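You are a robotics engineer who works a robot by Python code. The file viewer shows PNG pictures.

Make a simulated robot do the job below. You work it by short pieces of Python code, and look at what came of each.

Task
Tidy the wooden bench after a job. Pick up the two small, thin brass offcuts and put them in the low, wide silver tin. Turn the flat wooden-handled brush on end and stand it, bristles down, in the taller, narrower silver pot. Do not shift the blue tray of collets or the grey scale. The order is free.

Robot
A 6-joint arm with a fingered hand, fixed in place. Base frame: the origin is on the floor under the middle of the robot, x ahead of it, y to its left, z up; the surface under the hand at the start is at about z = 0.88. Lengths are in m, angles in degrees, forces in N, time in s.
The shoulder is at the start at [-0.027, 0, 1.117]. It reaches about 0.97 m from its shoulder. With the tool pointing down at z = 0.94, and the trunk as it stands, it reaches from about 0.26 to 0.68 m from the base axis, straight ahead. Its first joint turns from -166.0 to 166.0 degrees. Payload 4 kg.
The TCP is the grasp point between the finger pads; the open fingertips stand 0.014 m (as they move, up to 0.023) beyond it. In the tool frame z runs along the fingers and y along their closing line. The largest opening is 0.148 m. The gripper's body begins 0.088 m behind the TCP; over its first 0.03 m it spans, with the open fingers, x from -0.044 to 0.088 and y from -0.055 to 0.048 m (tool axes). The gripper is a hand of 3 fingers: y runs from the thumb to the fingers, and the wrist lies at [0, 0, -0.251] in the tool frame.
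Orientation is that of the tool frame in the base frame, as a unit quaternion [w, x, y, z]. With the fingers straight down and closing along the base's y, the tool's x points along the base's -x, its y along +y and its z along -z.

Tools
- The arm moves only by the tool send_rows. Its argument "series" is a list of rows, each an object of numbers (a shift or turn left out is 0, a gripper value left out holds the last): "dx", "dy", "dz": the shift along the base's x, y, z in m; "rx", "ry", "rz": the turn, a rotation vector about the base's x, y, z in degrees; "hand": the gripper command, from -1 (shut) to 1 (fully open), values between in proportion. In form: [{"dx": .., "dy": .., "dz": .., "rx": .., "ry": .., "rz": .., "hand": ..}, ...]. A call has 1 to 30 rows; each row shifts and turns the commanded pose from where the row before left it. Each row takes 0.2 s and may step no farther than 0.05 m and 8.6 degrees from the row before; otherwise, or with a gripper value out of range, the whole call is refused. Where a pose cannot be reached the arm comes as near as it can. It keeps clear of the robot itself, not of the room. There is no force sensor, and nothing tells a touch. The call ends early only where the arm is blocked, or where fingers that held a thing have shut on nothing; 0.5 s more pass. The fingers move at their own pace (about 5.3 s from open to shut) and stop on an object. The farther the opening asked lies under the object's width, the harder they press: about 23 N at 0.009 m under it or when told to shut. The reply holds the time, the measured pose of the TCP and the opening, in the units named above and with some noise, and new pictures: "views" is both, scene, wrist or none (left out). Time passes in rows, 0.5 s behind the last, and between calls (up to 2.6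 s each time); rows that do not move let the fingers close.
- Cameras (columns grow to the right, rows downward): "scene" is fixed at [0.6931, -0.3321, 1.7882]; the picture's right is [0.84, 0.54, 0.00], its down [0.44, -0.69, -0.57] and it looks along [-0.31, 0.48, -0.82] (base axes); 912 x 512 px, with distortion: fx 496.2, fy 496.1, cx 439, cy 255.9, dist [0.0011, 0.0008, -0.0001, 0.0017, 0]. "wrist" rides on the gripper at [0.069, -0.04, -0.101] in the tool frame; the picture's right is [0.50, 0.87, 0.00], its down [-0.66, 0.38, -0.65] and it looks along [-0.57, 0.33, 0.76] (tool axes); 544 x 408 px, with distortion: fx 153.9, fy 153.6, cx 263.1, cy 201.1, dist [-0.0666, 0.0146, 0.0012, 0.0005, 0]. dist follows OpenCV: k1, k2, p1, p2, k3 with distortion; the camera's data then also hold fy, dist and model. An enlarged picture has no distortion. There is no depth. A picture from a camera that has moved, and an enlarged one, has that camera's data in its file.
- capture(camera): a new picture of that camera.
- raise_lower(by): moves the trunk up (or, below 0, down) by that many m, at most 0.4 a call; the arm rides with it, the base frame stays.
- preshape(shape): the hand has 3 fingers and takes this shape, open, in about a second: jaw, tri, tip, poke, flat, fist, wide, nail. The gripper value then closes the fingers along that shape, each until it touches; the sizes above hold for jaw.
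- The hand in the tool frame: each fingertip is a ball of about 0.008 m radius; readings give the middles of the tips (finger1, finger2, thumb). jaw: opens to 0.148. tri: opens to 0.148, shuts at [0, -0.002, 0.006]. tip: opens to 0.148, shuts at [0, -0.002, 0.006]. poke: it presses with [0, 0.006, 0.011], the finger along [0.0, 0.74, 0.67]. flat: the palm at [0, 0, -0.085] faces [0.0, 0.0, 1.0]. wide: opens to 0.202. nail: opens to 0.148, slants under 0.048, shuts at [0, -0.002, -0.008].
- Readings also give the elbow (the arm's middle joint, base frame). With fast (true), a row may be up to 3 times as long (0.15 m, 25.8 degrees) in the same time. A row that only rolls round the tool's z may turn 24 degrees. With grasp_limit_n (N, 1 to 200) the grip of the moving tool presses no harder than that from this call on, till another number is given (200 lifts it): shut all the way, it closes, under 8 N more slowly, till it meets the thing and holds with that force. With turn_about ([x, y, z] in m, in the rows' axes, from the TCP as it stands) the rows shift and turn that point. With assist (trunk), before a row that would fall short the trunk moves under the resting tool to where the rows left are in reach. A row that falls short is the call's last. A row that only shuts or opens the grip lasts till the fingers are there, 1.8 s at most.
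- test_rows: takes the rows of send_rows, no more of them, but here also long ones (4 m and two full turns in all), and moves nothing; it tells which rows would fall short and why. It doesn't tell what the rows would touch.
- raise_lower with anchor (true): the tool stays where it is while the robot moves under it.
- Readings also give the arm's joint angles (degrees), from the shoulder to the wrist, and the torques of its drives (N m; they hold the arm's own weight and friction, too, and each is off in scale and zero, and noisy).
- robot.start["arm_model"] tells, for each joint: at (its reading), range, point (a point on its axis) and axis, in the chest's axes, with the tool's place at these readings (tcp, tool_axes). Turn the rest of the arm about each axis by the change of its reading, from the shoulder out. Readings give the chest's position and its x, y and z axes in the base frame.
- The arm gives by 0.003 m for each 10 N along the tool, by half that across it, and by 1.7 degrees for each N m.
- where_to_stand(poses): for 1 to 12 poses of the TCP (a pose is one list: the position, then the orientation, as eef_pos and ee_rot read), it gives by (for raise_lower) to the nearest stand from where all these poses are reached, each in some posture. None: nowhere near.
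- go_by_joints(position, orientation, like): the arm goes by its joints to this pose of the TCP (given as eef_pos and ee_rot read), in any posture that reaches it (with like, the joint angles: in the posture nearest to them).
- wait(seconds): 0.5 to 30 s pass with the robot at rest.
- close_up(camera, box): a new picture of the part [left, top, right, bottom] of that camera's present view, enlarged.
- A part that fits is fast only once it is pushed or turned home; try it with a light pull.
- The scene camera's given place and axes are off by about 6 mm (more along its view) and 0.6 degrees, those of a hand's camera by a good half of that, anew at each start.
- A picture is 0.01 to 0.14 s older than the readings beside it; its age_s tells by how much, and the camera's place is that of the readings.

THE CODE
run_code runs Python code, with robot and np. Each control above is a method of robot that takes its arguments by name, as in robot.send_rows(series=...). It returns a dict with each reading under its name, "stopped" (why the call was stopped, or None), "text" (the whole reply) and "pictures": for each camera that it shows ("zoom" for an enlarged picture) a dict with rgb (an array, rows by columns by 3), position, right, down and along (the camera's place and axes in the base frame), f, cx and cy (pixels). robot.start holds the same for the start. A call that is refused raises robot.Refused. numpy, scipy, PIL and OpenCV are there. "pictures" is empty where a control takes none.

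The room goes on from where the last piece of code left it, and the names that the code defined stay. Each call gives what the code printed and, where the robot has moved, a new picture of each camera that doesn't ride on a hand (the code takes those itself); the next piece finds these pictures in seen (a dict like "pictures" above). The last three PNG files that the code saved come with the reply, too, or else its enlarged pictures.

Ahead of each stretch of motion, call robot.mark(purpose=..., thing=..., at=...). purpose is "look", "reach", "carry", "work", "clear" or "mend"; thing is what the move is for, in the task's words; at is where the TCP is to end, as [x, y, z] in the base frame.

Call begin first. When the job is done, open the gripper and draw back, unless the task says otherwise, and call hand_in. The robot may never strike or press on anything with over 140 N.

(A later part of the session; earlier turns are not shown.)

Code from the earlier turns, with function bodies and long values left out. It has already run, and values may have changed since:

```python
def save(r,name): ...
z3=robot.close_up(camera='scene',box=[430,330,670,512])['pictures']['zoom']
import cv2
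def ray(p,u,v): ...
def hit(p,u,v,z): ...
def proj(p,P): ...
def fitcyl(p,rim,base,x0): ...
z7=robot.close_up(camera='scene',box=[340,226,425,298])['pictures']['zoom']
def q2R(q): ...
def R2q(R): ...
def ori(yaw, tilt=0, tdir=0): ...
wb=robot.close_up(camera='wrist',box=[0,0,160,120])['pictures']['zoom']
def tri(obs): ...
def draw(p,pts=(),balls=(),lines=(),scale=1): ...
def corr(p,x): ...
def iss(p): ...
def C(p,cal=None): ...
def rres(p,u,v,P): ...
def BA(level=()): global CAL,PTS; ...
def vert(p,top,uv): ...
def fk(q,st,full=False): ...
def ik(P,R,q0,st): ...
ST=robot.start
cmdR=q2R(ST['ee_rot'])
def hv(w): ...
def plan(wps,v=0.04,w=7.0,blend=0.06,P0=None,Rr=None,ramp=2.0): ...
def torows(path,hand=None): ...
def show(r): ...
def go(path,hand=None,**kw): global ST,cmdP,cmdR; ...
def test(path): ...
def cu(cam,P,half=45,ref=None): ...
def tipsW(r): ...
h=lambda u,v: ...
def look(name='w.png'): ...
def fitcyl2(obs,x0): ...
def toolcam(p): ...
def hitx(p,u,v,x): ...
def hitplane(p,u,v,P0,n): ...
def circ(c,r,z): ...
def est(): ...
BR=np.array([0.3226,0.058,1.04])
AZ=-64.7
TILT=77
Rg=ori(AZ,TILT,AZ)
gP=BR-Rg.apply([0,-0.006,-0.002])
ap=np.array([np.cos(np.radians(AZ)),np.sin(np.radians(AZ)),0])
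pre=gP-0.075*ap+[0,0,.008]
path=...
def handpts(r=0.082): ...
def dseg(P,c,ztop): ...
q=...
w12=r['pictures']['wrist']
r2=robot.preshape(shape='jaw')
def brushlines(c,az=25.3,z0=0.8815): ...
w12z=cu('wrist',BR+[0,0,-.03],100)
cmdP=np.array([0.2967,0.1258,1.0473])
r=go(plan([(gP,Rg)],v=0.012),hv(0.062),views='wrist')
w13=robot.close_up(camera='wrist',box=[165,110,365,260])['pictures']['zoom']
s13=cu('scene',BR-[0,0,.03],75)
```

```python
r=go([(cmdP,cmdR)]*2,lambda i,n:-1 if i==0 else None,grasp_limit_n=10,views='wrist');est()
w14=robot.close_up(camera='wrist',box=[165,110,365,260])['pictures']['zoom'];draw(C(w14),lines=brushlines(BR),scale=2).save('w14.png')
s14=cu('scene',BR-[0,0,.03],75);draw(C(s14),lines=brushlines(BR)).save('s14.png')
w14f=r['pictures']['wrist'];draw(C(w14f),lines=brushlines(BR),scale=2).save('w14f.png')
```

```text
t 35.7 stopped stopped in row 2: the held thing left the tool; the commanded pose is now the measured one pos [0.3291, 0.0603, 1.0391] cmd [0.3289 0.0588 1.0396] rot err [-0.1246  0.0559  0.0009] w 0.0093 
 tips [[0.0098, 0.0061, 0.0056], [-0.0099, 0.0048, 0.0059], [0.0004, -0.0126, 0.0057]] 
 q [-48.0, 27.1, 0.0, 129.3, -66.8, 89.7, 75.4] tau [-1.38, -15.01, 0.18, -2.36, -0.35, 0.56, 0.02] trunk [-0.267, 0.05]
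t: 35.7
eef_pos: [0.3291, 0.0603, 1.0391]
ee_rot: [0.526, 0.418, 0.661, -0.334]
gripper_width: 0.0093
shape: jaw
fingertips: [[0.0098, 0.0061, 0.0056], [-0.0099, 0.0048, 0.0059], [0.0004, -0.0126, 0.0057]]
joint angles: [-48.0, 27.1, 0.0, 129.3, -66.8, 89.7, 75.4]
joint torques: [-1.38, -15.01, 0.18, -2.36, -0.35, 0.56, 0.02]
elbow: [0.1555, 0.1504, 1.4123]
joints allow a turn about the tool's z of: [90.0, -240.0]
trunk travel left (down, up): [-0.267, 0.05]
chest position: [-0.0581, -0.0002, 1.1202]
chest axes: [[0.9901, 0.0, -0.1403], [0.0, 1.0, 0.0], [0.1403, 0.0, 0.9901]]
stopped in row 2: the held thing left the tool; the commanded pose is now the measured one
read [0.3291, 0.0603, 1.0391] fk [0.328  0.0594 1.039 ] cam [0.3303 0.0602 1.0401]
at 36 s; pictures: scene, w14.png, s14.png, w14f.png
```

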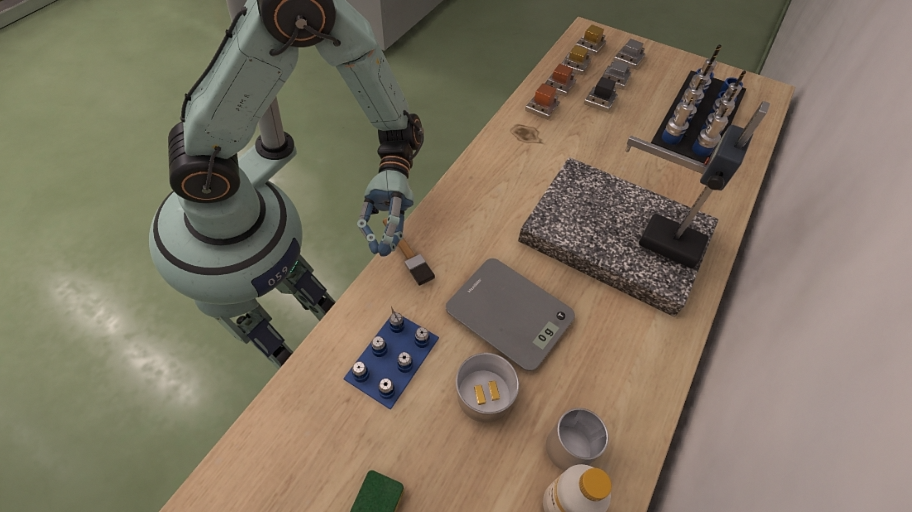

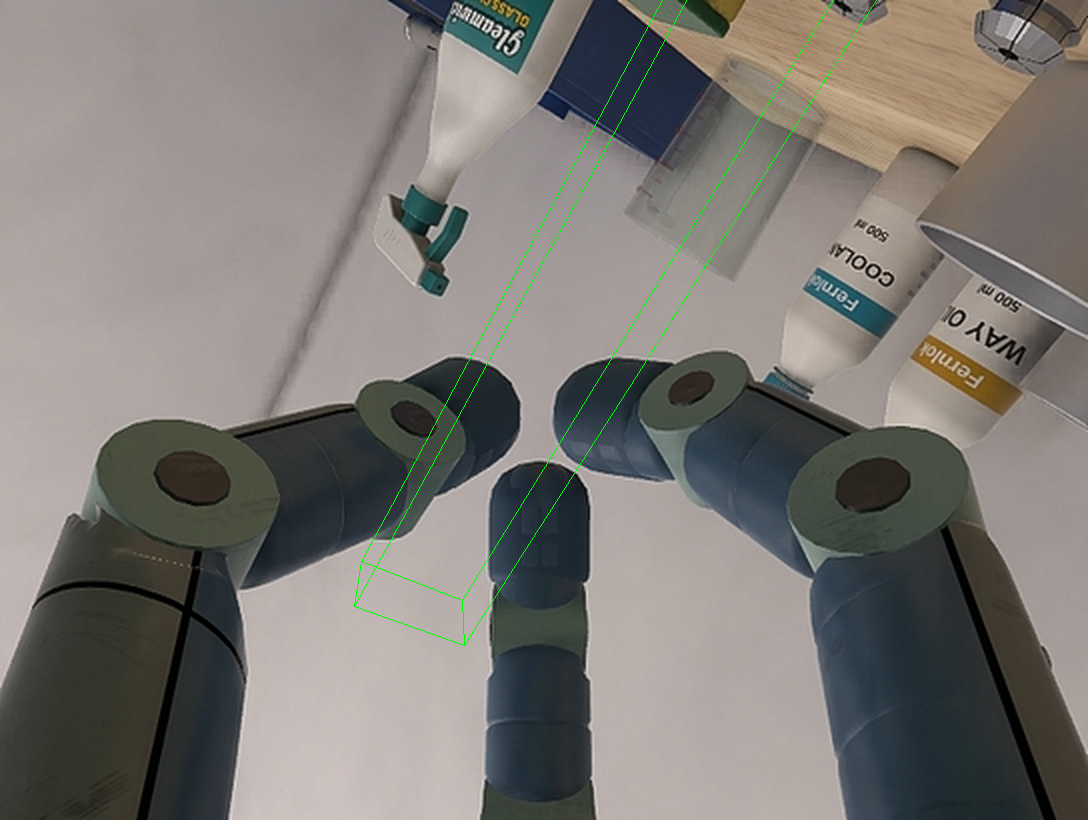

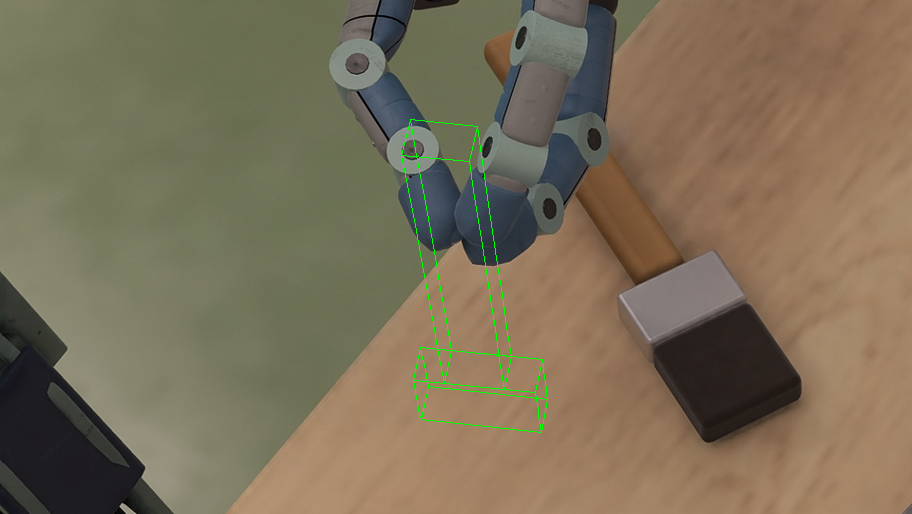

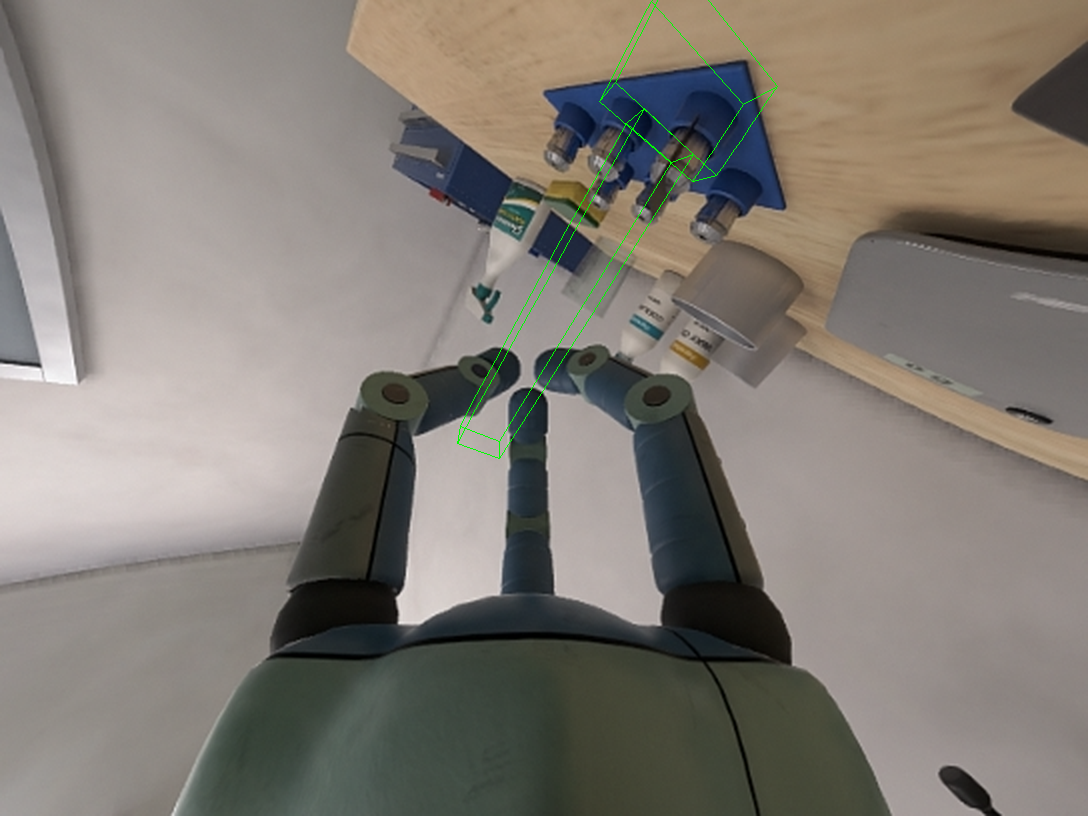

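```python
cmdP=np.array(ST['eef_pos']);cmdR=q2R(ST['ee_rot'])
s15=robot.close_up(camera='scene',box=[345,205,465,295])['pictures']['zoom'];save(s15,'s15.png')
c=C(s14)
fer=[hit(c,*q,0.8945) for q in [(618,294),(714,251),(747,298),(651,346)]];print(fer,np.mean(fer,0))
print('bristle end',[hit(c,*q,0.893) for q in [(706,431),(801,382)]])
print('handle end',hit(c,486,43,0.893))
d=np.mean(fer[2:],0)-np.mean(fer[:2],0);print(np.degrees(np.arctan2(d[1],d[0])));d=fer[1]-fer[0];print(np.degrees(np.arctan2(d[1],d[0])))
print('thumb joints jaw shut',hitx(w14,*h(194,477),0.0095),hitx(w14,*h(414,419),0.009))
print('thumb joints jaw 61',hitx(w13,*h(248,355),0.009))
```

```text
[array([0.3236, 0.134 , 0.8945]), array([0.3424, 0.1677, 0.8945]), array([0.3634, 0.157 , 0.8945]), array([0.3458, 0.122 , 0.8945])] [0.3438 0.1452 0.8945]
bristle end [array([0.3806, 0.104 , 0.893 ]), array([0.3978, 0.1383, 0.893 ])]
handle end [0.2171 0.2023 0.893 ]
-27.738442680543503
60.92042346590797
thumb joints jaw shut [ 0.0095 -0.0453 -0.0405] [ 0.009  -0.0246 -0.0151]
thumb joints jaw 61 [ 0.009  -0.0463 -0.0172]
at 36 s; pictures: s15.png
```

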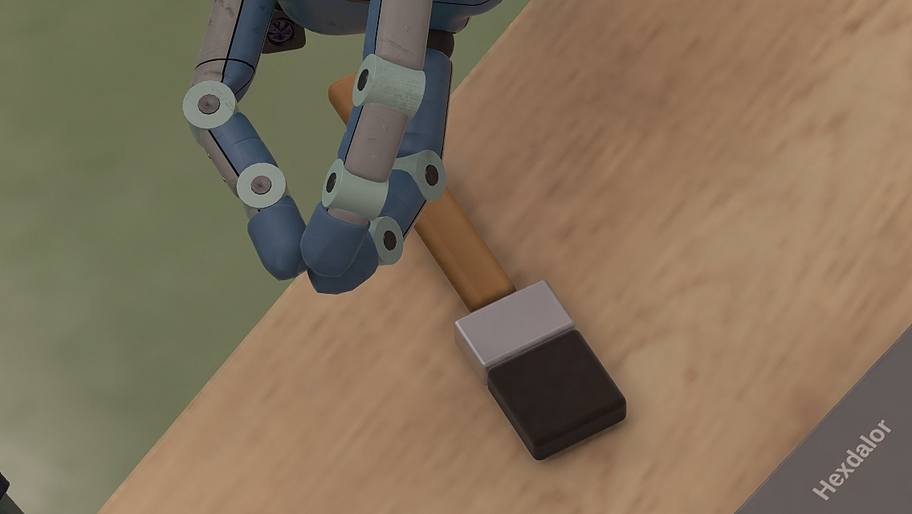

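```python
print('spray',tri([(C(w12z),*h(425,517)),(C(w13),*h(435,286))]))
PHI=-28.0
def adir(phi,th): 
    p,t=np.radians([phi,th]);return np.array([np.cos(p)*np.cos(t),np.sin(p)*np.cos(t),-np.sin(t)])
def Rb(phi,th): return ori(phi,th,phi+180)
E0=np.array([0.389,0.121,0.888]);LG=0.156
def pose(E,phi,th):
    R=Rb(phi,th);return np.array(E)-LG*adir(phi,th)-R.apply([0,-0.006,0.006]),R
print(Rb(PHI,30).apply([1,0,0]),adir(PHI,30))
q=np.array([-37,20,0,120,-8,35,-25.])
for E,phi,th in [(E0,PHI,0),(E0,PHI,15),(E0,PHI,30),(E0,PHI,45),(E0,PHI,55),(E0,PHI,65),(E0,-50,60),(E0+[0,0,.03],-70,70),(E0+[0.03,0,.08],-100,80),(E0+[0.08,-0.02,.12],-125,90),([.62,.04,1.01],-145,90),([.781,-.032,1.01],-155,90),([.781,-.032,.885],-155,90),([.781,-.032,.885],-162,90)]:
    P,R=pose(E,phi,th);q,e=ik(P,R,q,ST);print(phi,th,P.round(3),q.round(0),round(e,3),'wrist',(P+R.apply([0,0,-.251])).round(3))
Pg,Rg2=pose(E0,PHI,0)
path=plan([([Pg[0]+.012,Pg[1]-.02,1.0],ori(-33,10,AZ)),([Pg[0],Pg[1],0.945],Rg2)],v=0.03,w=7,blend=0.04)
q=np.array(ST['joint angles'])
for P,R in path:
    q,e=ik(P,R,q,ST);H=R.apply(handpts(.04))+P;print(P.round(3),q.round(0),H[:,2].min().round(3))
test(path)
```

```text
spray (array([ 0.5732, -0.3904,  1.1403]), [0.0007, 0.0007])
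[-0.7647  0.4066  0.5   ] [ 0.7647 -0.4066 -0.5   ]
-28.0 0 [0.254 0.2   0.894] [-36.  16.  -0. 135. -12.  23. -15.] 0.0 wrist [0.254 0.2   1.145]
-28.0 15 [0.26  0.196 0.934] [-26.  14.  -0. 127.  13.  41. -46.] 0.0 wrist [0.318 0.166 1.177]
-28.0 30 [0.275 0.188 0.971] [-18.  17.  -0. 117.  22.  61. -58.] 0.0 wrist [0.386 0.129 1.189]
-28.0 45 [0.298 0.176 1.003] [-11.  25.  -0. 106.  26.  80. -64.] 0.0 wrist [0.455 0.093 1.18 ]
-28.0 55 [0.317 0.166 1.019] [ -8.  31.  -0.  97.  28.  93. -65.] 0.0 wrist [0.499 0.069 1.163]
-28.0 65 [0.338 0.155 1.032] [ -5.  38.  -0.  88.  30. 104. -66.] 0.0 wrist [0.539 0.048 1.138]
-50 60 [0.347 0.181 1.026] [ -2.  30.  -0. 101.  43.  88. -59.] 0.0 wrist [0.487 0.014 1.152]
-70 70 [0.378 0.168 1.067] [  6.  27.  -0. 107.  58.  90. -57.] 0.0 wrist [ 0.459 -0.054  1.152]
-100 80 [0.429 0.141 1.123] [ 14.  19.  -0. 119.  82.  86. -56.] 0.0 wrist [ 0.386 -0.103  1.166]
-125 90 [0.47  0.093 1.164] [ 18.  14.  -0. 130. 106.  84. -62.] 0.0 wrist [ 0.327 -0.113  1.164]
-145 90 [0.619 0.032 1.166] [ 15.  22.  -0. 114. 125.  69. -60.] 0.0 wrist [ 0.413 -0.112  1.166]
-155 90 [ 0.778 -0.04   1.166] [ 14.  39.  -0.  80. 127.  53. -49.] 0.0 wrist [ 0.551 -0.146  1.166]
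-155 90 [ 0.778 -0.04   1.041] [ 14.  51.  -0.  80. 134.  60. -60.] 0.0 wrist [ 0.551 -0.146  1.041]
-162 90 [ 0.777 -0.04   1.041] [ 12.  49.  -0.  85. 145.  58. -68.] 0.0 wrist [ 0.538 -0.117  1.041]
[0.328 0.063 1.038] [-48.  26.   0. 129. -66.  89.  74.] 0.984
[0.323 0.071 1.036] [-49.  24.   0. 130. -65.  85.  71.] 0.993
[0.318 0.082 1.032] [-51.  20.   0. 131. -63.  81.  66.] 0.997
[0.312 0.093 1.028] [-51.  17.  -0. 131. -61.  76.  60.] 0.994
[0.306 0.104 1.025] [-51.  14.  -0. 132. -59.  72.  55.] 0.992
[0.3   0.115 1.021] [-51.  11.   0. 132. -55.  67.  49.] 0.99
[0.294 0.126 1.018] [-50.   8.   0. 132. -52.  63.  42.] 0.988
[0.289 0.137 1.014] [-49.   6.   0. 132. -47.  59.  35.] 0.987
[0.283 0.148 1.01 ] [-47.   4.   0. 131. -42.  55.  27.] 0.987
[0.277 0.159 1.007] [-45.   3.   0. 131. -36.  51.  18.] 0.987
[0.271 0.169 1.002] [-43.   3.   0. 130. -29.  48.   9.] 0.986
[0.266 0.18  0.99 ] [-41.   3.   0. 131. -22.  44.  -0.] 0.978
[0.26  0.19  0.971] [-39.   5.   0. 132. -16.  39.  -9.] 0.962
[0.256 0.197 0.952] [-37.   7.   0. 133. -11.  34. -15.] 0.945
[0.254 0.2   0.945] [-37.   8.   0. 134.  -9.  32. -18.] 0.939
15 every row is in reach
fingertips at the last pose, as now bent (base frame): [[0.249, 0.206, 0.939], [0.263, 0.2, 0.939], [0.251, 0.192, 0.939]]
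at 36 s; pictures: scene
```

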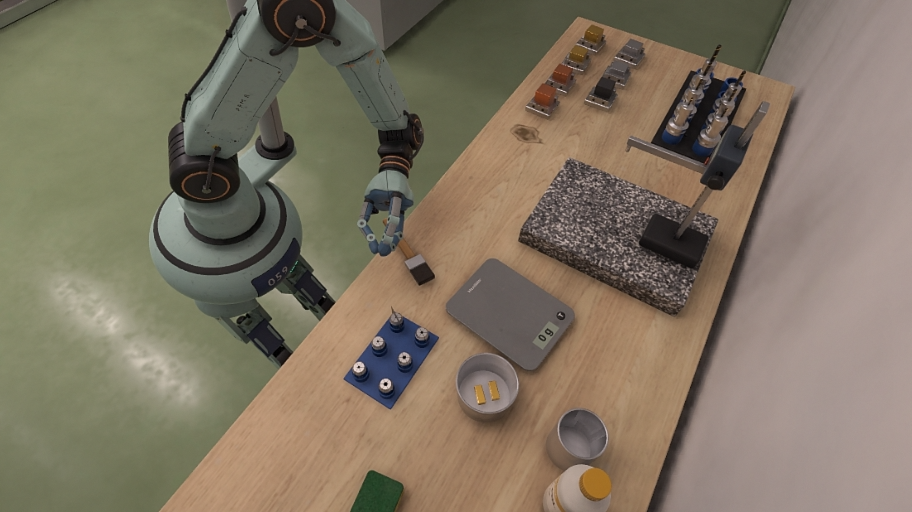

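```python
robot.mark(purpose='mend',thing='wooden-handled brush',at=Pg.tolist())
r=go(path,hv(0.058),views='wrist');est()
w16f=r['pictures']['wrist']
def blines(E,phi,th,Rr=None):
    R=Rb(phi,th) if Rr is None else Rr;L=[]
    for a,b,xa,xb in ((.01,.0065,.064,.191),(.0204,.0065,.039,.064),(.0195,.0055,0,.039)):
        cs=[np.array([0,sa*a,sb*b]) for sa,sb in ((1,1),(1,-1),(-1,-1),(-1,1),(1,1))]
        L+=[[p+[xa,0,0] for p in cs],[p+[xb,0,0] for p in cs]]+[np.linspace(p+[xa,0,0],p+[xb,0,0],8) for p in cs[:4]]
    return [R.apply(np.array(l))+E for l in L]
draw(C(w16f),lines=blines(E0,PHI,0),scale=2).save('w16f.png')
w16=cu('wrist',E0-0.1*adir(PHI,0),95);draw(C(w16),lines=blines(E0,PHI,0),scale=2).save('w16.png')
s16=robot.close_up(camera='scene',box=[345,195,465,290])['pictures']['zoom'];draw(C(s16),lines=blines(E0,PHI,0),balls=tipsW(ST)).save('s16.png')
```

```text
t 39.5 stopped None pos [0.253, 0.2, 0.9453] cmd [0.2541 0.1995 0.945 ] rot err [-0.      0.     -0.2392] w 0.0571 
 tips [[0.0316, 0.0185, 0.0055], [-0.0318, 0.0192, 0.0075], [0.0001, -0.0367, 0.0059]] 
 q [-36.9, 7.9, 0.0, 133.7, -9.1, 32.3, -17.4] tau [-1.1, -11.51, 0.18, -4.36, -0.12, -0.5, 0.09] trunk [-0.267, 0.05]
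read [0.253, 0.2, 0.9453] fk [0.2523 0.2    0.9451] cam [0.2538 0.2011 0.9452]
at 40 s; pictures: scene, w16f.png, w16.png, s16.png
```

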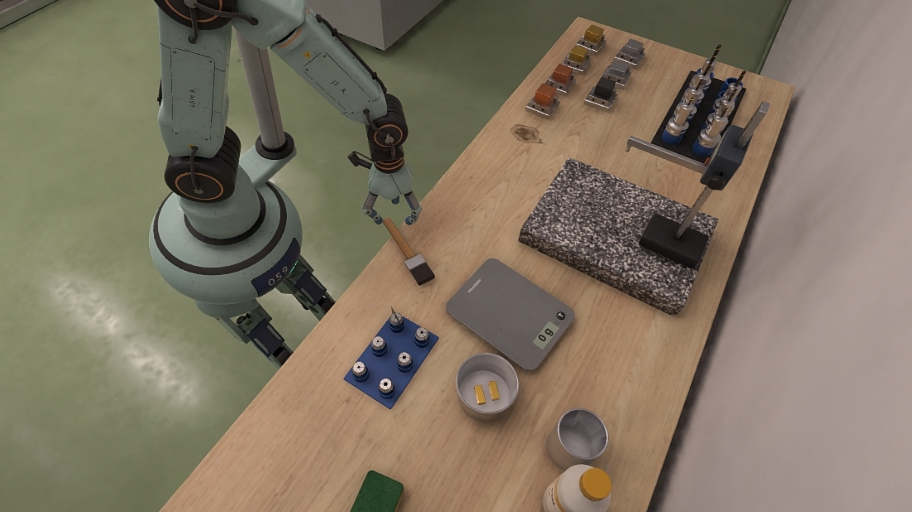

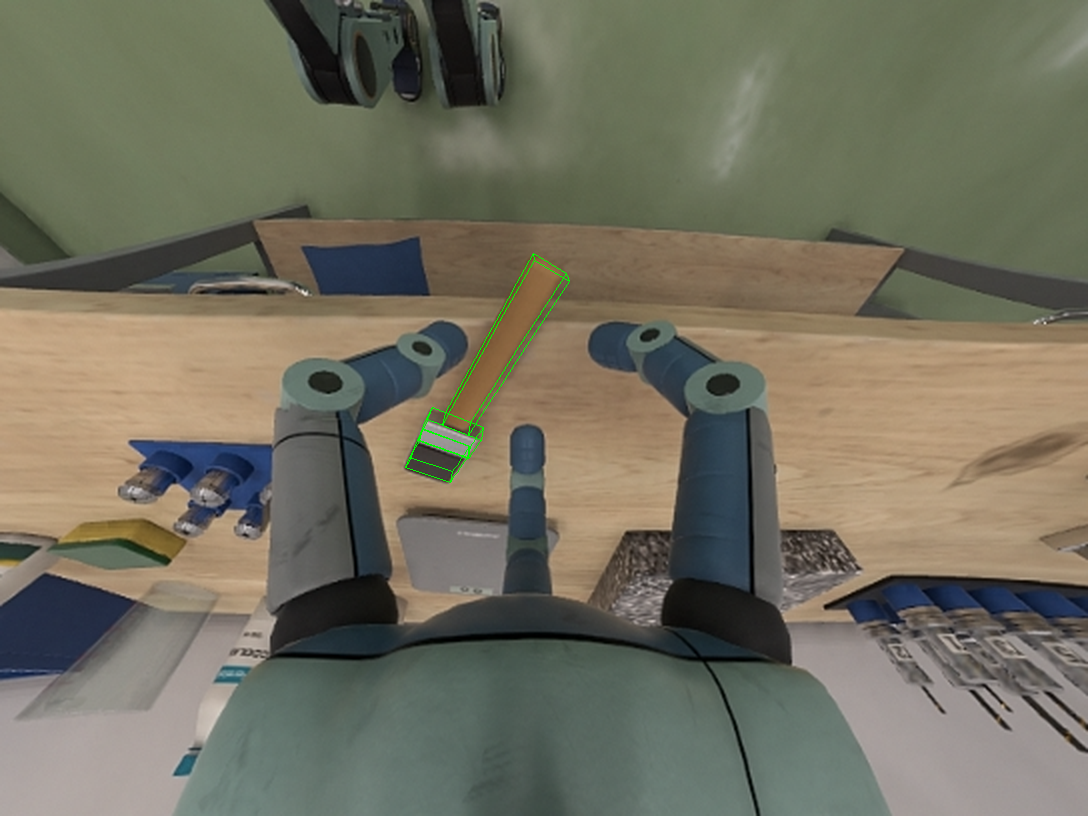

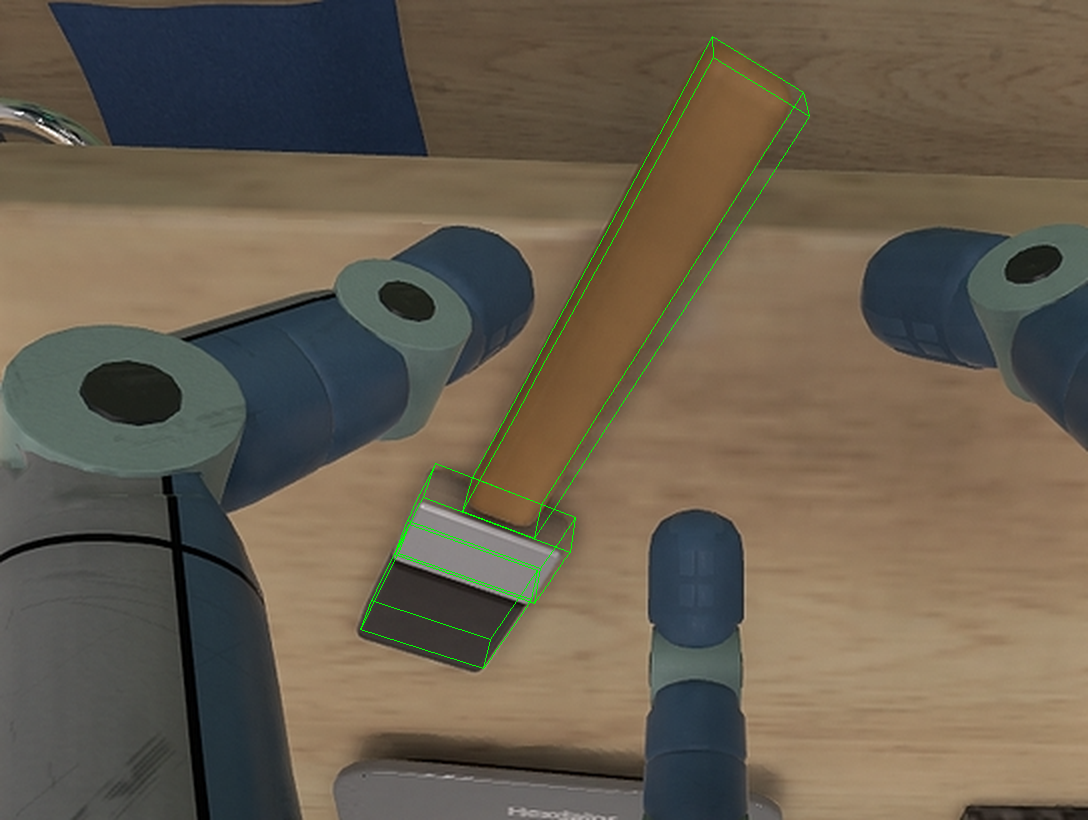

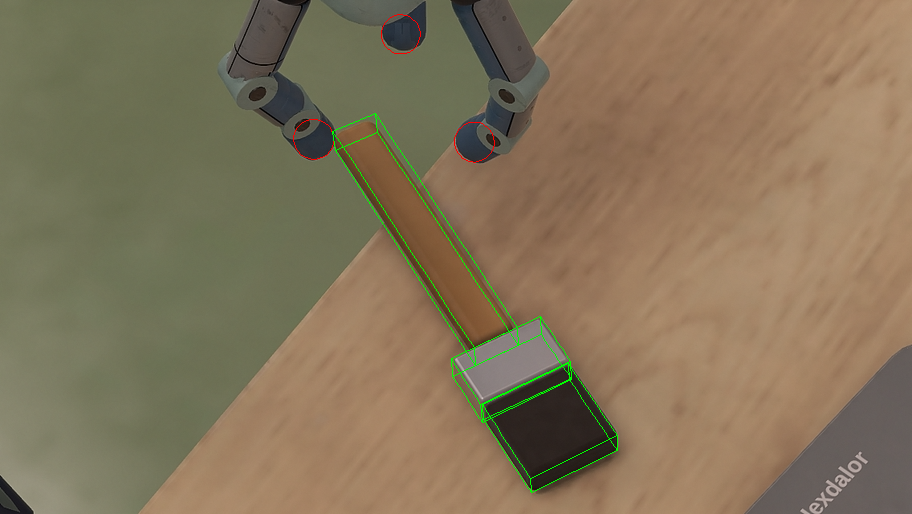

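```python
from scipy.ndimage import map_coordinates
def edges(p,E,R,xs):
    c=C(p);img=cv2.GaussianBlur(p['rgb'].astype(float),(0,0),0.7);F=(img[...,0]-img[...,2])/(img[...,0]+5)
    ax=R.apply([1,0,0]);out=[]
    for x in xs:
        P=E+x*ax;v=P-c['position'];n=np.cross(v,ax);n/=np.linalg.norm(n)
        nt=R.inv().apply(n)
        if nt[1]<0:n=-n;nt=-nt
        t=np.linspace(-.018,.018,721);uv=proj(c,P+np.outer(t,n));f=map_coordinates(F,[uv[:,1],uv[:,0]],order=1)
        m=np.median(f[300:420]);res=[]
        for sgn,bg in ((-1,np.median(f[:80])),(1,np.median(f[-80:]))):
            i=360;th=(m+bg)/2
            while 0<i<720 and f[i]>th:i+=sgn
            res.append(t[i])
        out.append((x,*res,res[1]-res[0],(res[0]+res[1])/2,nt[1],nt[2]))
    return np.array(out)
Es=np.array([BR[0],BR[1],0.8815]);Rs=Rb(AZ-180,90)
for nm,p in (('z7',z7),('w12z',w12z),('w13',w13)): print(nm);print(edges(p,Es,Rs,[.13,.15,.17]))
print('wb',edges(wb,Es,Rs,[.08,.09]))
for nm,p in (('s16',s16),('w16',w16)): print(nm);print(edges(p,E0,Rb(PHI,0),[.08,.11,.14,.16,.17,.18]))
w16e=cu('wrist',E0-0.18*adir(PHI,0),45);draw(w16e,scale=2).save('w16e.png')
s16e=cu('scene',E0-0.13*adir(PHI,0),45);draw(s16e).save('s16e.png')
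```

```text
z7
[[ 0.13   -0.0095  0.0102  0.0196  0.0004  0.9494  0.314 ]
 [ 0.15   -0.0095  0.0101  0.0197  0.0003  0.9494  0.314 ]
 [ 0.17   -0.0096  0.0101  0.0197  0.0003  0.9494  0.314 ]]
w12z
[[ 0.13   -0.0086  0.0107  0.0193  0.0011  0.9832  0.1823]
 [ 0.15   -0.0085  0.0109  0.0194  0.0012  0.9832  0.1823]
 [ 0.17   -0.0084  0.011   0.0194  0.0013  0.9832  0.1823]]
w13
[[ 0.13   -0.009   0.0102  0.0193  0.0006  0.9606  0.278 ]
 [ 0.15   -0.009   0.0102  0.0192  0.0006  0.9606  0.278 ]
 [ 0.17   -0.0089  0.0103  0.0192  0.0007  0.9606  0.278 ]]
wb [[ 0.08   -0.0144  0.0101  0.0246 -0.0022  0.9991 -0.0418]
 [ 0.09   -0.0099  0.0101  0.0201  0.0001  0.9991 -0.0418]]
s16
[[ 0.08   -0.01    0.0097  0.0197 -0.0001  0.9616 -0.2746]
 [ 0.11   -0.0103  0.0095  0.0198 -0.0004  0.9616 -0.2746]
 [ 0.14   -0.0106  0.0092  0.0198 -0.0007  0.9616 -0.2746]
 [ 0.16   -0.0107  0.009   0.0197 -0.0008  0.9616 -0.2746]
 [ 0.17   -0.0108  0.0089  0.0197 -0.0009  0.9616 -0.2746]
 [ 0.18   -0.0109  0.0089  0.0198 -0.001   0.9616 -0.2746]]
w16
[[ 0.08   -0.0109  0.0085  0.0194 -0.0012  0.9789 -0.2043]
 [ 0.11   -0.0112  0.0084  0.0196 -0.0014  0.9789 -0.2043]
 [ 0.14   -0.0114  0.0083  0.0197 -0.0016  0.9789 -0.2043]
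 [ 0.16   -0.0115  0.008   0.0195 -0.0017  0.9789 -0.2043]
 [ 0.17   -0.0116  0.008   0.0196 -0.0018  0.9789 -0.2043]
 [ 0.18   -0.0116  0.0081  0.0197 -0.0017  0.9789 -0.2043]]
at 40 s; pictures: w16e.png, s16e.png
```

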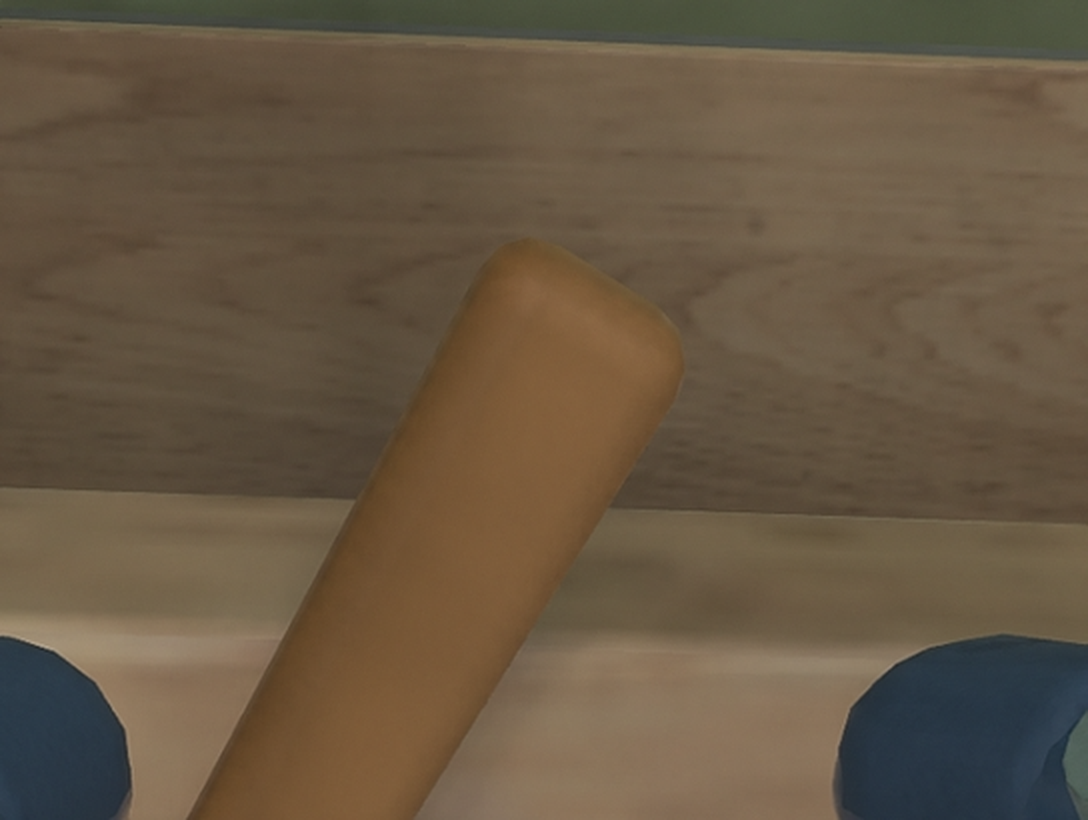

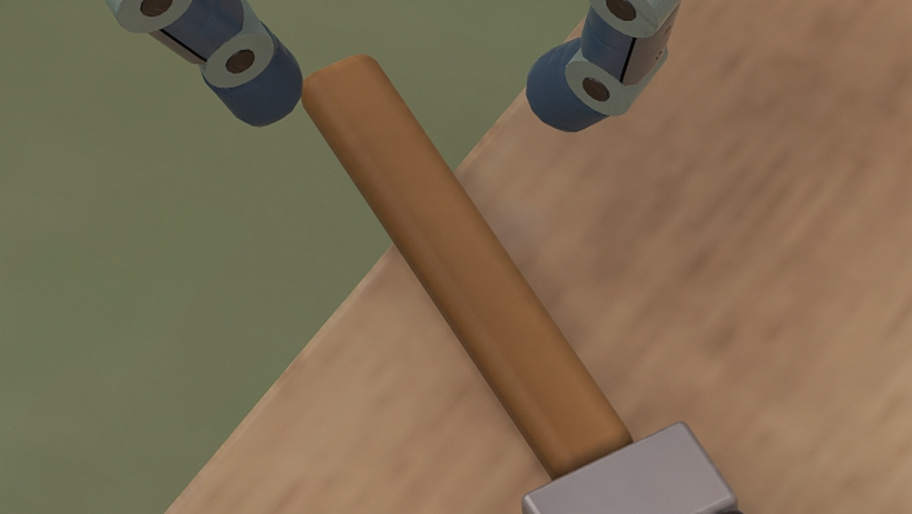

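```python
PHI=-27.5
cmdP=np.array([0.2534,0.2005,0.9453]);cmdR=ori(-28.2)
Rg2=Rb(PHI,0)
Pg=np.array([0.2534,0.2005,0.8950])+Rg2.apply([0,-0.0016,0])
robot.mark(purpose='mend',thing='wooden-handled brush',at=Pg.tolist())
r=go(plan([(Pg,Rg2)],v=0.013),hv(0.046),grasp_limit_n=6,views='wrist');est()
w17=robot.close_up(camera='wrist',box=[195,125,335,230])['pictures']['zoom'];draw(C(w17),balls=tipsW(ST),lines=blines(E0,PHI,0),scale=2).save('w17.png')
s17=cu('scene',E0-0.13*adir(PHI,0),45);draw(C(s17),balls=tipsW(ST)).save('s17.png')
print(tipsW(ST));print(edges(w17,E0,Rg2,[.11,.13,.17,.18]))
```

```text
t 41.0 stopped None pos [0.2527, 0.1986, 0.8975] cmd [0.2527 0.1991 0.895 ] rot err [-0.1953  0.1657 -0.2668] w 0.046 
 tips [[0.0273, 0.0158, 0.0062], [-0.0271, 0.0142, 0.0066], [-0.0007, -0.0307, 0.0066]] 
 q [-36.1, 15.3, 0.0, 135.3, -12.0, 23.5, -15.4] tau [-1.12, -13.4, 0.1, -2.92, -0.17, -0.49, 0.1] trunk [-0.267, 0.05]
read [0.2527, 0.1986, 0.8975] fk [0.2514 0.1986 0.8949] cam [0.2528 0.1997 0.8944]
[[0.2359 0.2253 0.8913]
 [0.2833 0.1985 0.8908]
 [0.239  0.1711 0.891 ]]
[[ 0.11   -0.01    0.009   0.019  -0.0005  0.9565 -0.2917]
 [ 0.13   -0.01    0.0131  0.0231  0.0015  0.9565 -0.2917]
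 [ 0.17   -0.0122  0.0093  0.0215 -0.0015  0.9565 -0.2917]
 [ 0.18   -0.0097  0.0154  0.0252  0.0028  0.9565 -0.2917]]
at 41 s; pictures: scene, w17.png, s17.png
```

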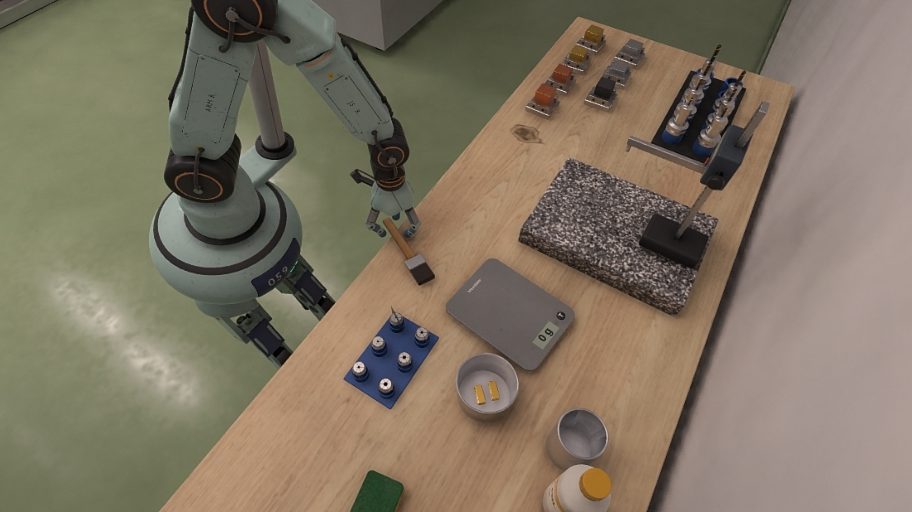

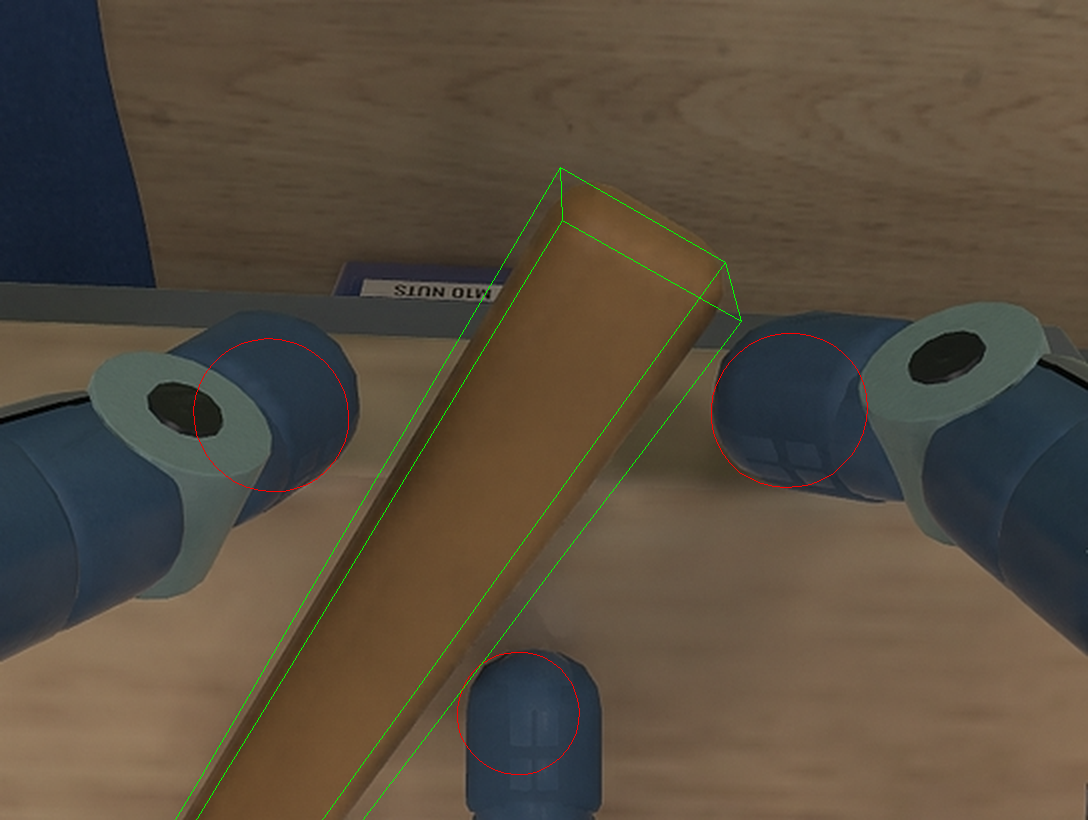

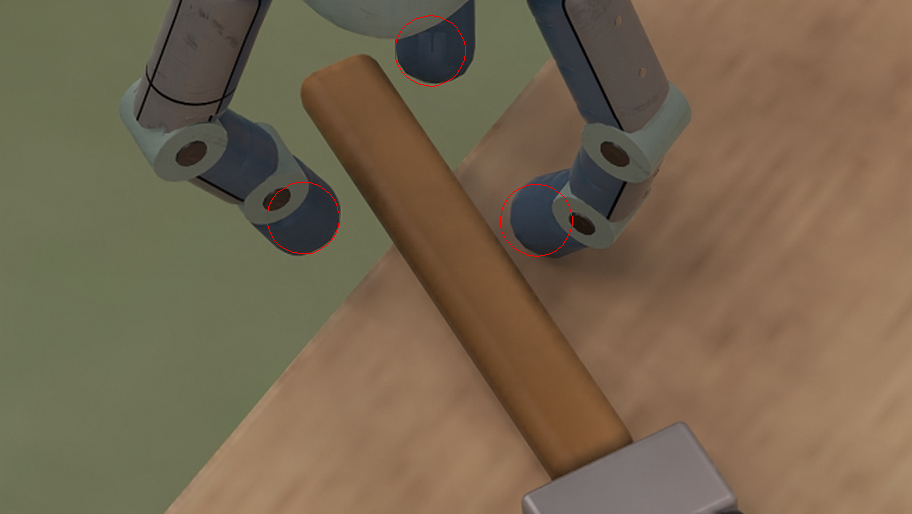

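```python
def edges2(p,E,R,x0,x1,c=None):
    c=C(p) if c is None else c;img=p['rgb'].astype(float);ax=R.apply([1,0,0]);t=np.linspace(-.014,.014,561);acc=0
    for x in np.linspace(x0,x1,25):
        P=E+x*ax;n=np.cross(P-c['position'],ax);n/=np.linalg.norm(n);nt=R.inv().apply(n)
        if nt[1]<0:n=-n;nt=-nt
        uv=proj(c,P+np.outer(t,n));acc=acc+np.stack([map_coordinates(img[...,k],[uv[:,1],uv[:,0]],order=1) for k in range(3)],1)
    g=np.linalg.norm(np.gradient(acc,axis=0),axis=1);g=np.convolve(g,np.ones(5)/5,'same')
    a=t[20+np.argmax(g[20:150])];b=t[410+np.argmax(g[410:540])]
    return np.array([a,b,b-a,(a+b)/2,nt[2]])
for nm,p,rs in (('w17',w17,[(.10,.11),(.145,.155),(.175,.183)]),('w16e',w16e,[(.13,.145),(.172,.183)]),('s16e',s16e,[(.09,.12),(.16,.18)]),('s17',s17,[(.09,.11)])):
    for a,b in rs: print(nm,a,edges2(p,E0,Rg2,a,b)*1000)
print('z7',edges2(z7,Es,Rs,.14,.17)*1000,'w13',edges2(w13,Es,Rs,.14,.18)*1000,'w12z',edges2(w12z,Es,Rs,.15,.18)*1000)
w17b=cu('wrist',E0-0.05*adir(PHI,0),45);draw(C(w17b),scale=2).save('w17b.png')
s17b=cu('scene',E0-0.05*adir(PHI,0),45);draw(C(s17b)).save('s17b.png')
```

```text
w17 0.1 [ -10.2       9.45     19.65     -0.375  -291.6517]
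w17 0.145 [ -10.15      9.3      19.45     -0.425  -291.6517]
w17 0.175 [ -10.05      9.35     19.4      -0.35   -291.6517]
w16e 0.13 [ -10.2       9.8      20.       -0.2    -192.5475]
w16e 0.172 [ -10.1       9.6      19.7      -0.25   -192.5475]
s16e 0.09 [  -9.35     10.45     19.8       0.55   -278.7364]
s16e 0.16 [  -9.4      10.4      19.8       0.5    -278.7364]
s17 0.09 [  -9.35     10.5      19.85      0.575  -278.7364]
z7 [ -9.6     10.2     19.8      0.3    313.9714] w13 [ -9.2     10.45    19.65     0.625  278.0065] w12z [ -8.65    11.1     19.75     1.225  182.2721]
at 41 s; pictures: w17b.png, s17b.png
```

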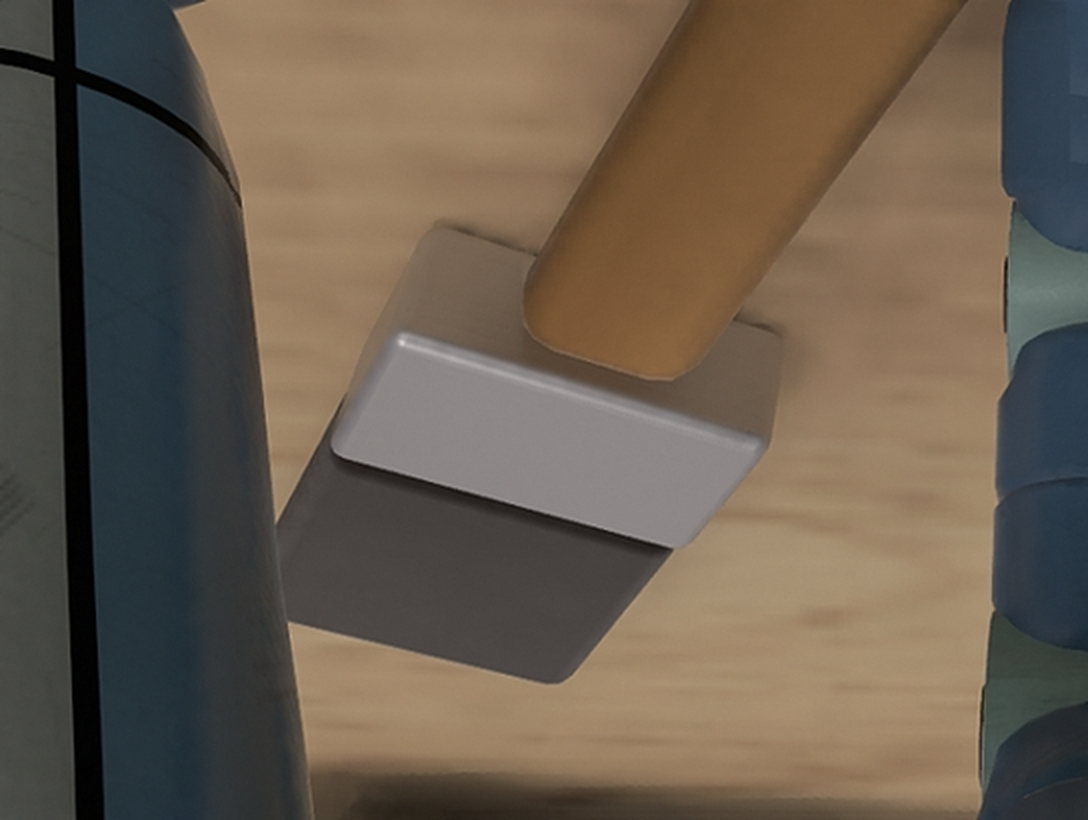

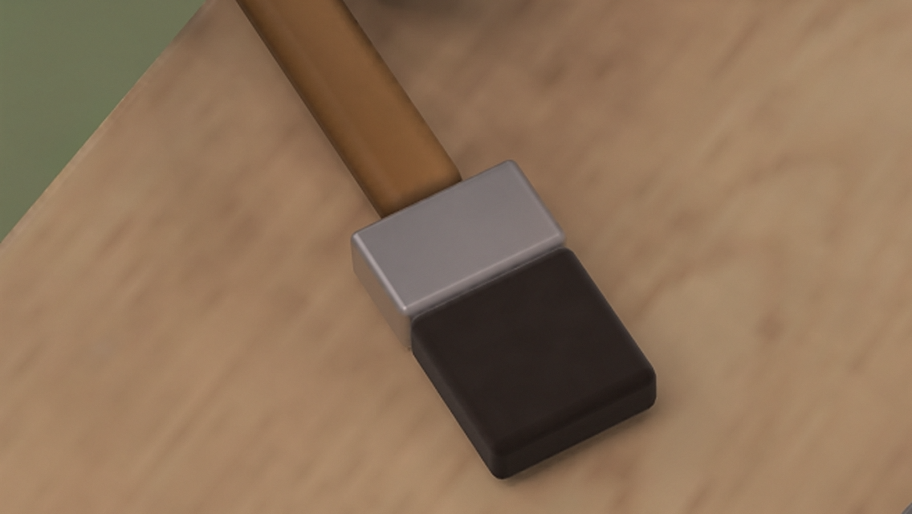

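```python
P1=cmdP+[0,0,-0.001]
r=go([(P1,cmdR)]*6,lambda i,n:hv(0.021) if i==0 else None,grasp_limit_n=6,views='wrist');est()
w18=robot.close_up(camera='wrist',box=[195,125,335,230])['pictures']['zoom'];draw(C(w18),scale=2).save('w18.png')
s18=cu('scene',E0-0.13*adir(PHI,0),45);draw(C(s18)).save('s18.png')
print(edges2(w18,E0,Rg2,.10,.11)*1000,edges2(s18,E0,Rg2,.09,.11)*1000)
```

```text
t 42.5 stopped None pos [0.2532, 0.1978, 0.8938] cmd [0.2527 0.1991 0.894 ] rot err [-0.0841  0.1385  0.2055] w 0.0282 
 tips [[0.0154, 0.01, 0.0032], [-0.0141, 0.0098, 0.0036], [-0.0004, -0.0218, 0.0069]] 
 q [-35.9, 15.3, 0.0, 135.3, -12.0, 23.4, -16.1] tau [-0.75, -12.91, 0.19, -3.36, -0.06, -0.44, 0.04] trunk [-0.267, 0.05]
read [0.2532, 0.1978, 0.8938] fk [0.2523 0.1979 0.8948] cam [0.254  0.1975 0.8942]
[ -10.65      9.15     19.8      -0.75   -309.8329] [  -9.1      10.7      19.8       0.8    -278.7364]
at 43 s; pictures: scene, w18.png, s18.png
```

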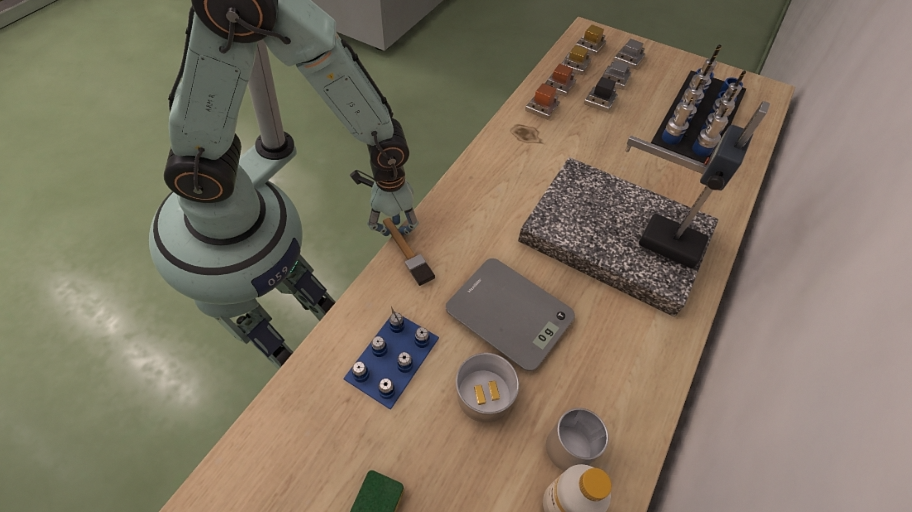

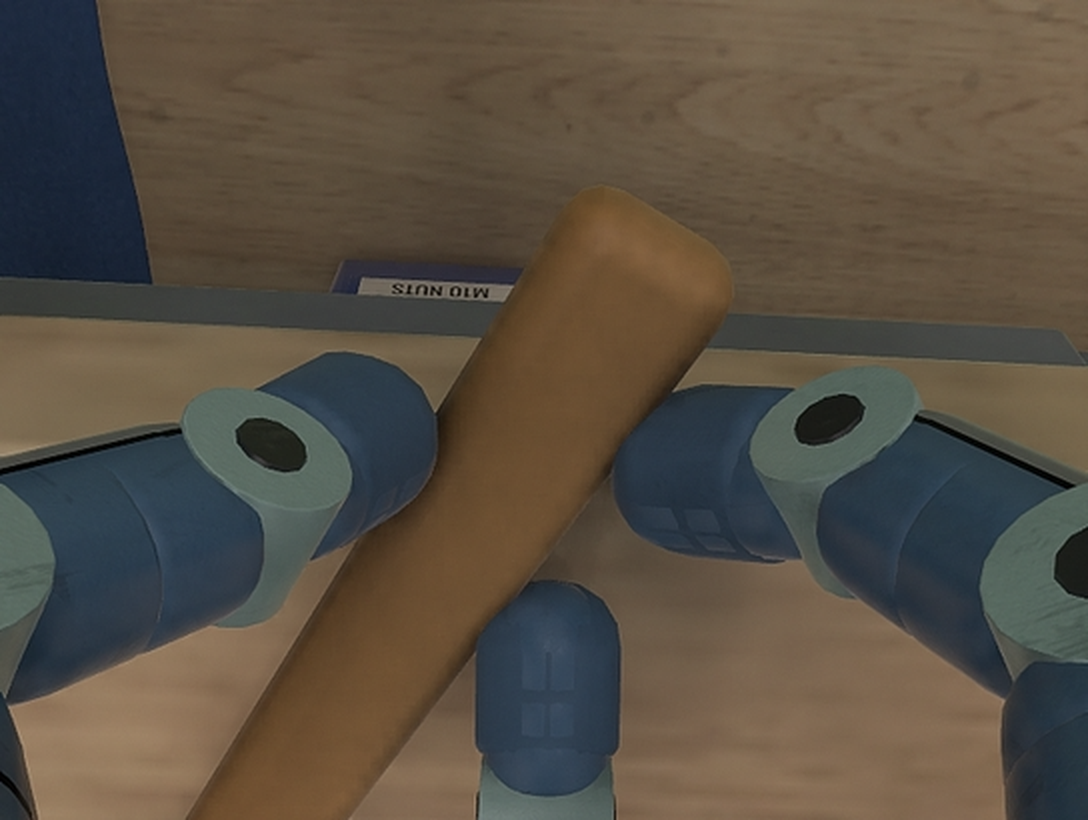

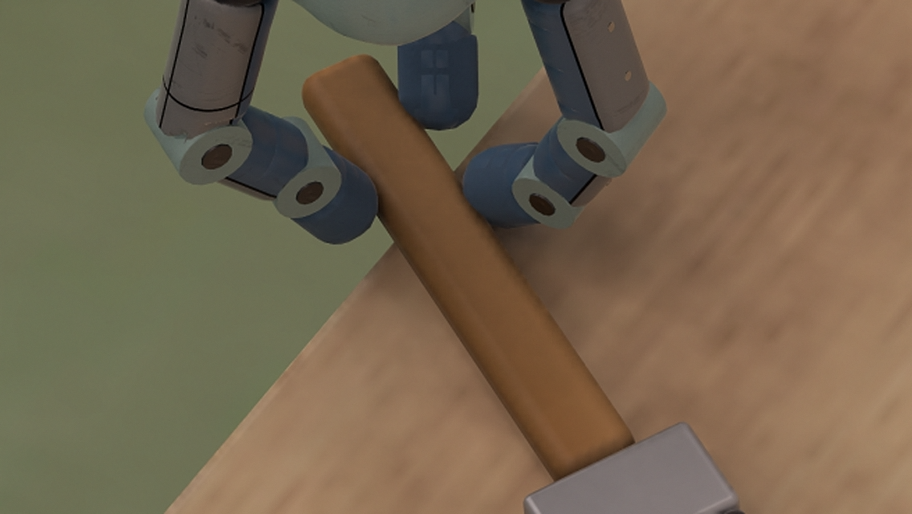

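```python
c=C(s17b);be=[hit(c,*q,0.8835) for q in [(502,479),(656,405)]];print(be,np.mean(be,0),E0)
cmdP=np.array([0.2533,0.198,0.8945]);cmdR=Rb(-27.4,0);PHI=-27.4
edge=np.array([0.3897,0.1208,0.8825])
eT=cmdR.inv().apply(edge-cmdP);print(eT)
def poseE(e,phi,th):
    R=Rb(phi,th);return np.array(e)-R.apply(eT),R
ths=np.cumsum([1.5,3,3.5,4.5,5.5,6,6,6,5.5,4.5,3,1])
path=[poseE(edge+[0,0,0.002*t/50],PHI,t) for t in ths]
test(path)
robot.mark(purpose='work',thing='wooden-handled brush',at=path[-1][0].tolist())
r=go(path,views='wrist');est()
w19=robot.close_up(camera='wrist',box=[195,125,335,230])['pictures']['zoom'];draw(C(w19),scale=2).save('w19.png')
def Ecur(): return np.array(ST['eef_pos'])+q2R(ST['ee_rot']).apply(eT+[0,0,-.0055])
s19=cu('scene',Ecur()-0.1*adir(PHI,50),70);draw(C(s19),lines=blines(Ecur(),0,0,q2R(ST['ee_rot']))).save('s19.png')
w19b=cu('wrist',Ecur()-0.08*adir(PHI,50),70);draw(C(w19b),lines=blines(Ecur(),0,0,q2R(ST['ee_rot'])),scale=2).save('w19b.png')
```

```text
[array([0.3806, 0.1052, 0.8835]), array([0.3983, 0.1379, 0.8835])] [0.3894 0.1215 0.8835] [0.389 0.121 0.888]
[-0.1566 -0.0058  0.012 ]
12 every row is in reach
fingertips at the last pose, as now bent (base frame): [[0.305, 0.182, 1.021], [0.322, 0.174, 0.999], [0.298, 0.15, 1.008]]
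t 45.2 stopped None pos [0.312, 0.1662, 1.0139] cmd [0.3111 0.168  1.0122] rot err [ 0.1491 -0.1237  0.1285] w 0.0286 
 tips [[0.0146, 0.01, 0.0031], [-0.014, 0.0087, 0.0036], [-0.0004, -0.0223, 0.0059]] 
 q [-9.0, 27.7, 0.0, 100.7, 26.1, 87.3, -65.2] tau [-0.54, -18.07, 0.18, -4.42, 0.31, 0.41, 0.06] trunk [-0.267, 0.05]
read [0.312, 0.1662, 1.0139] fk [0.3107 0.1667 1.0127] cam [0.3128 0.1678 1.0123]
at 45 s; pictures: scene, w19.png, s19.png, w19b.png
```

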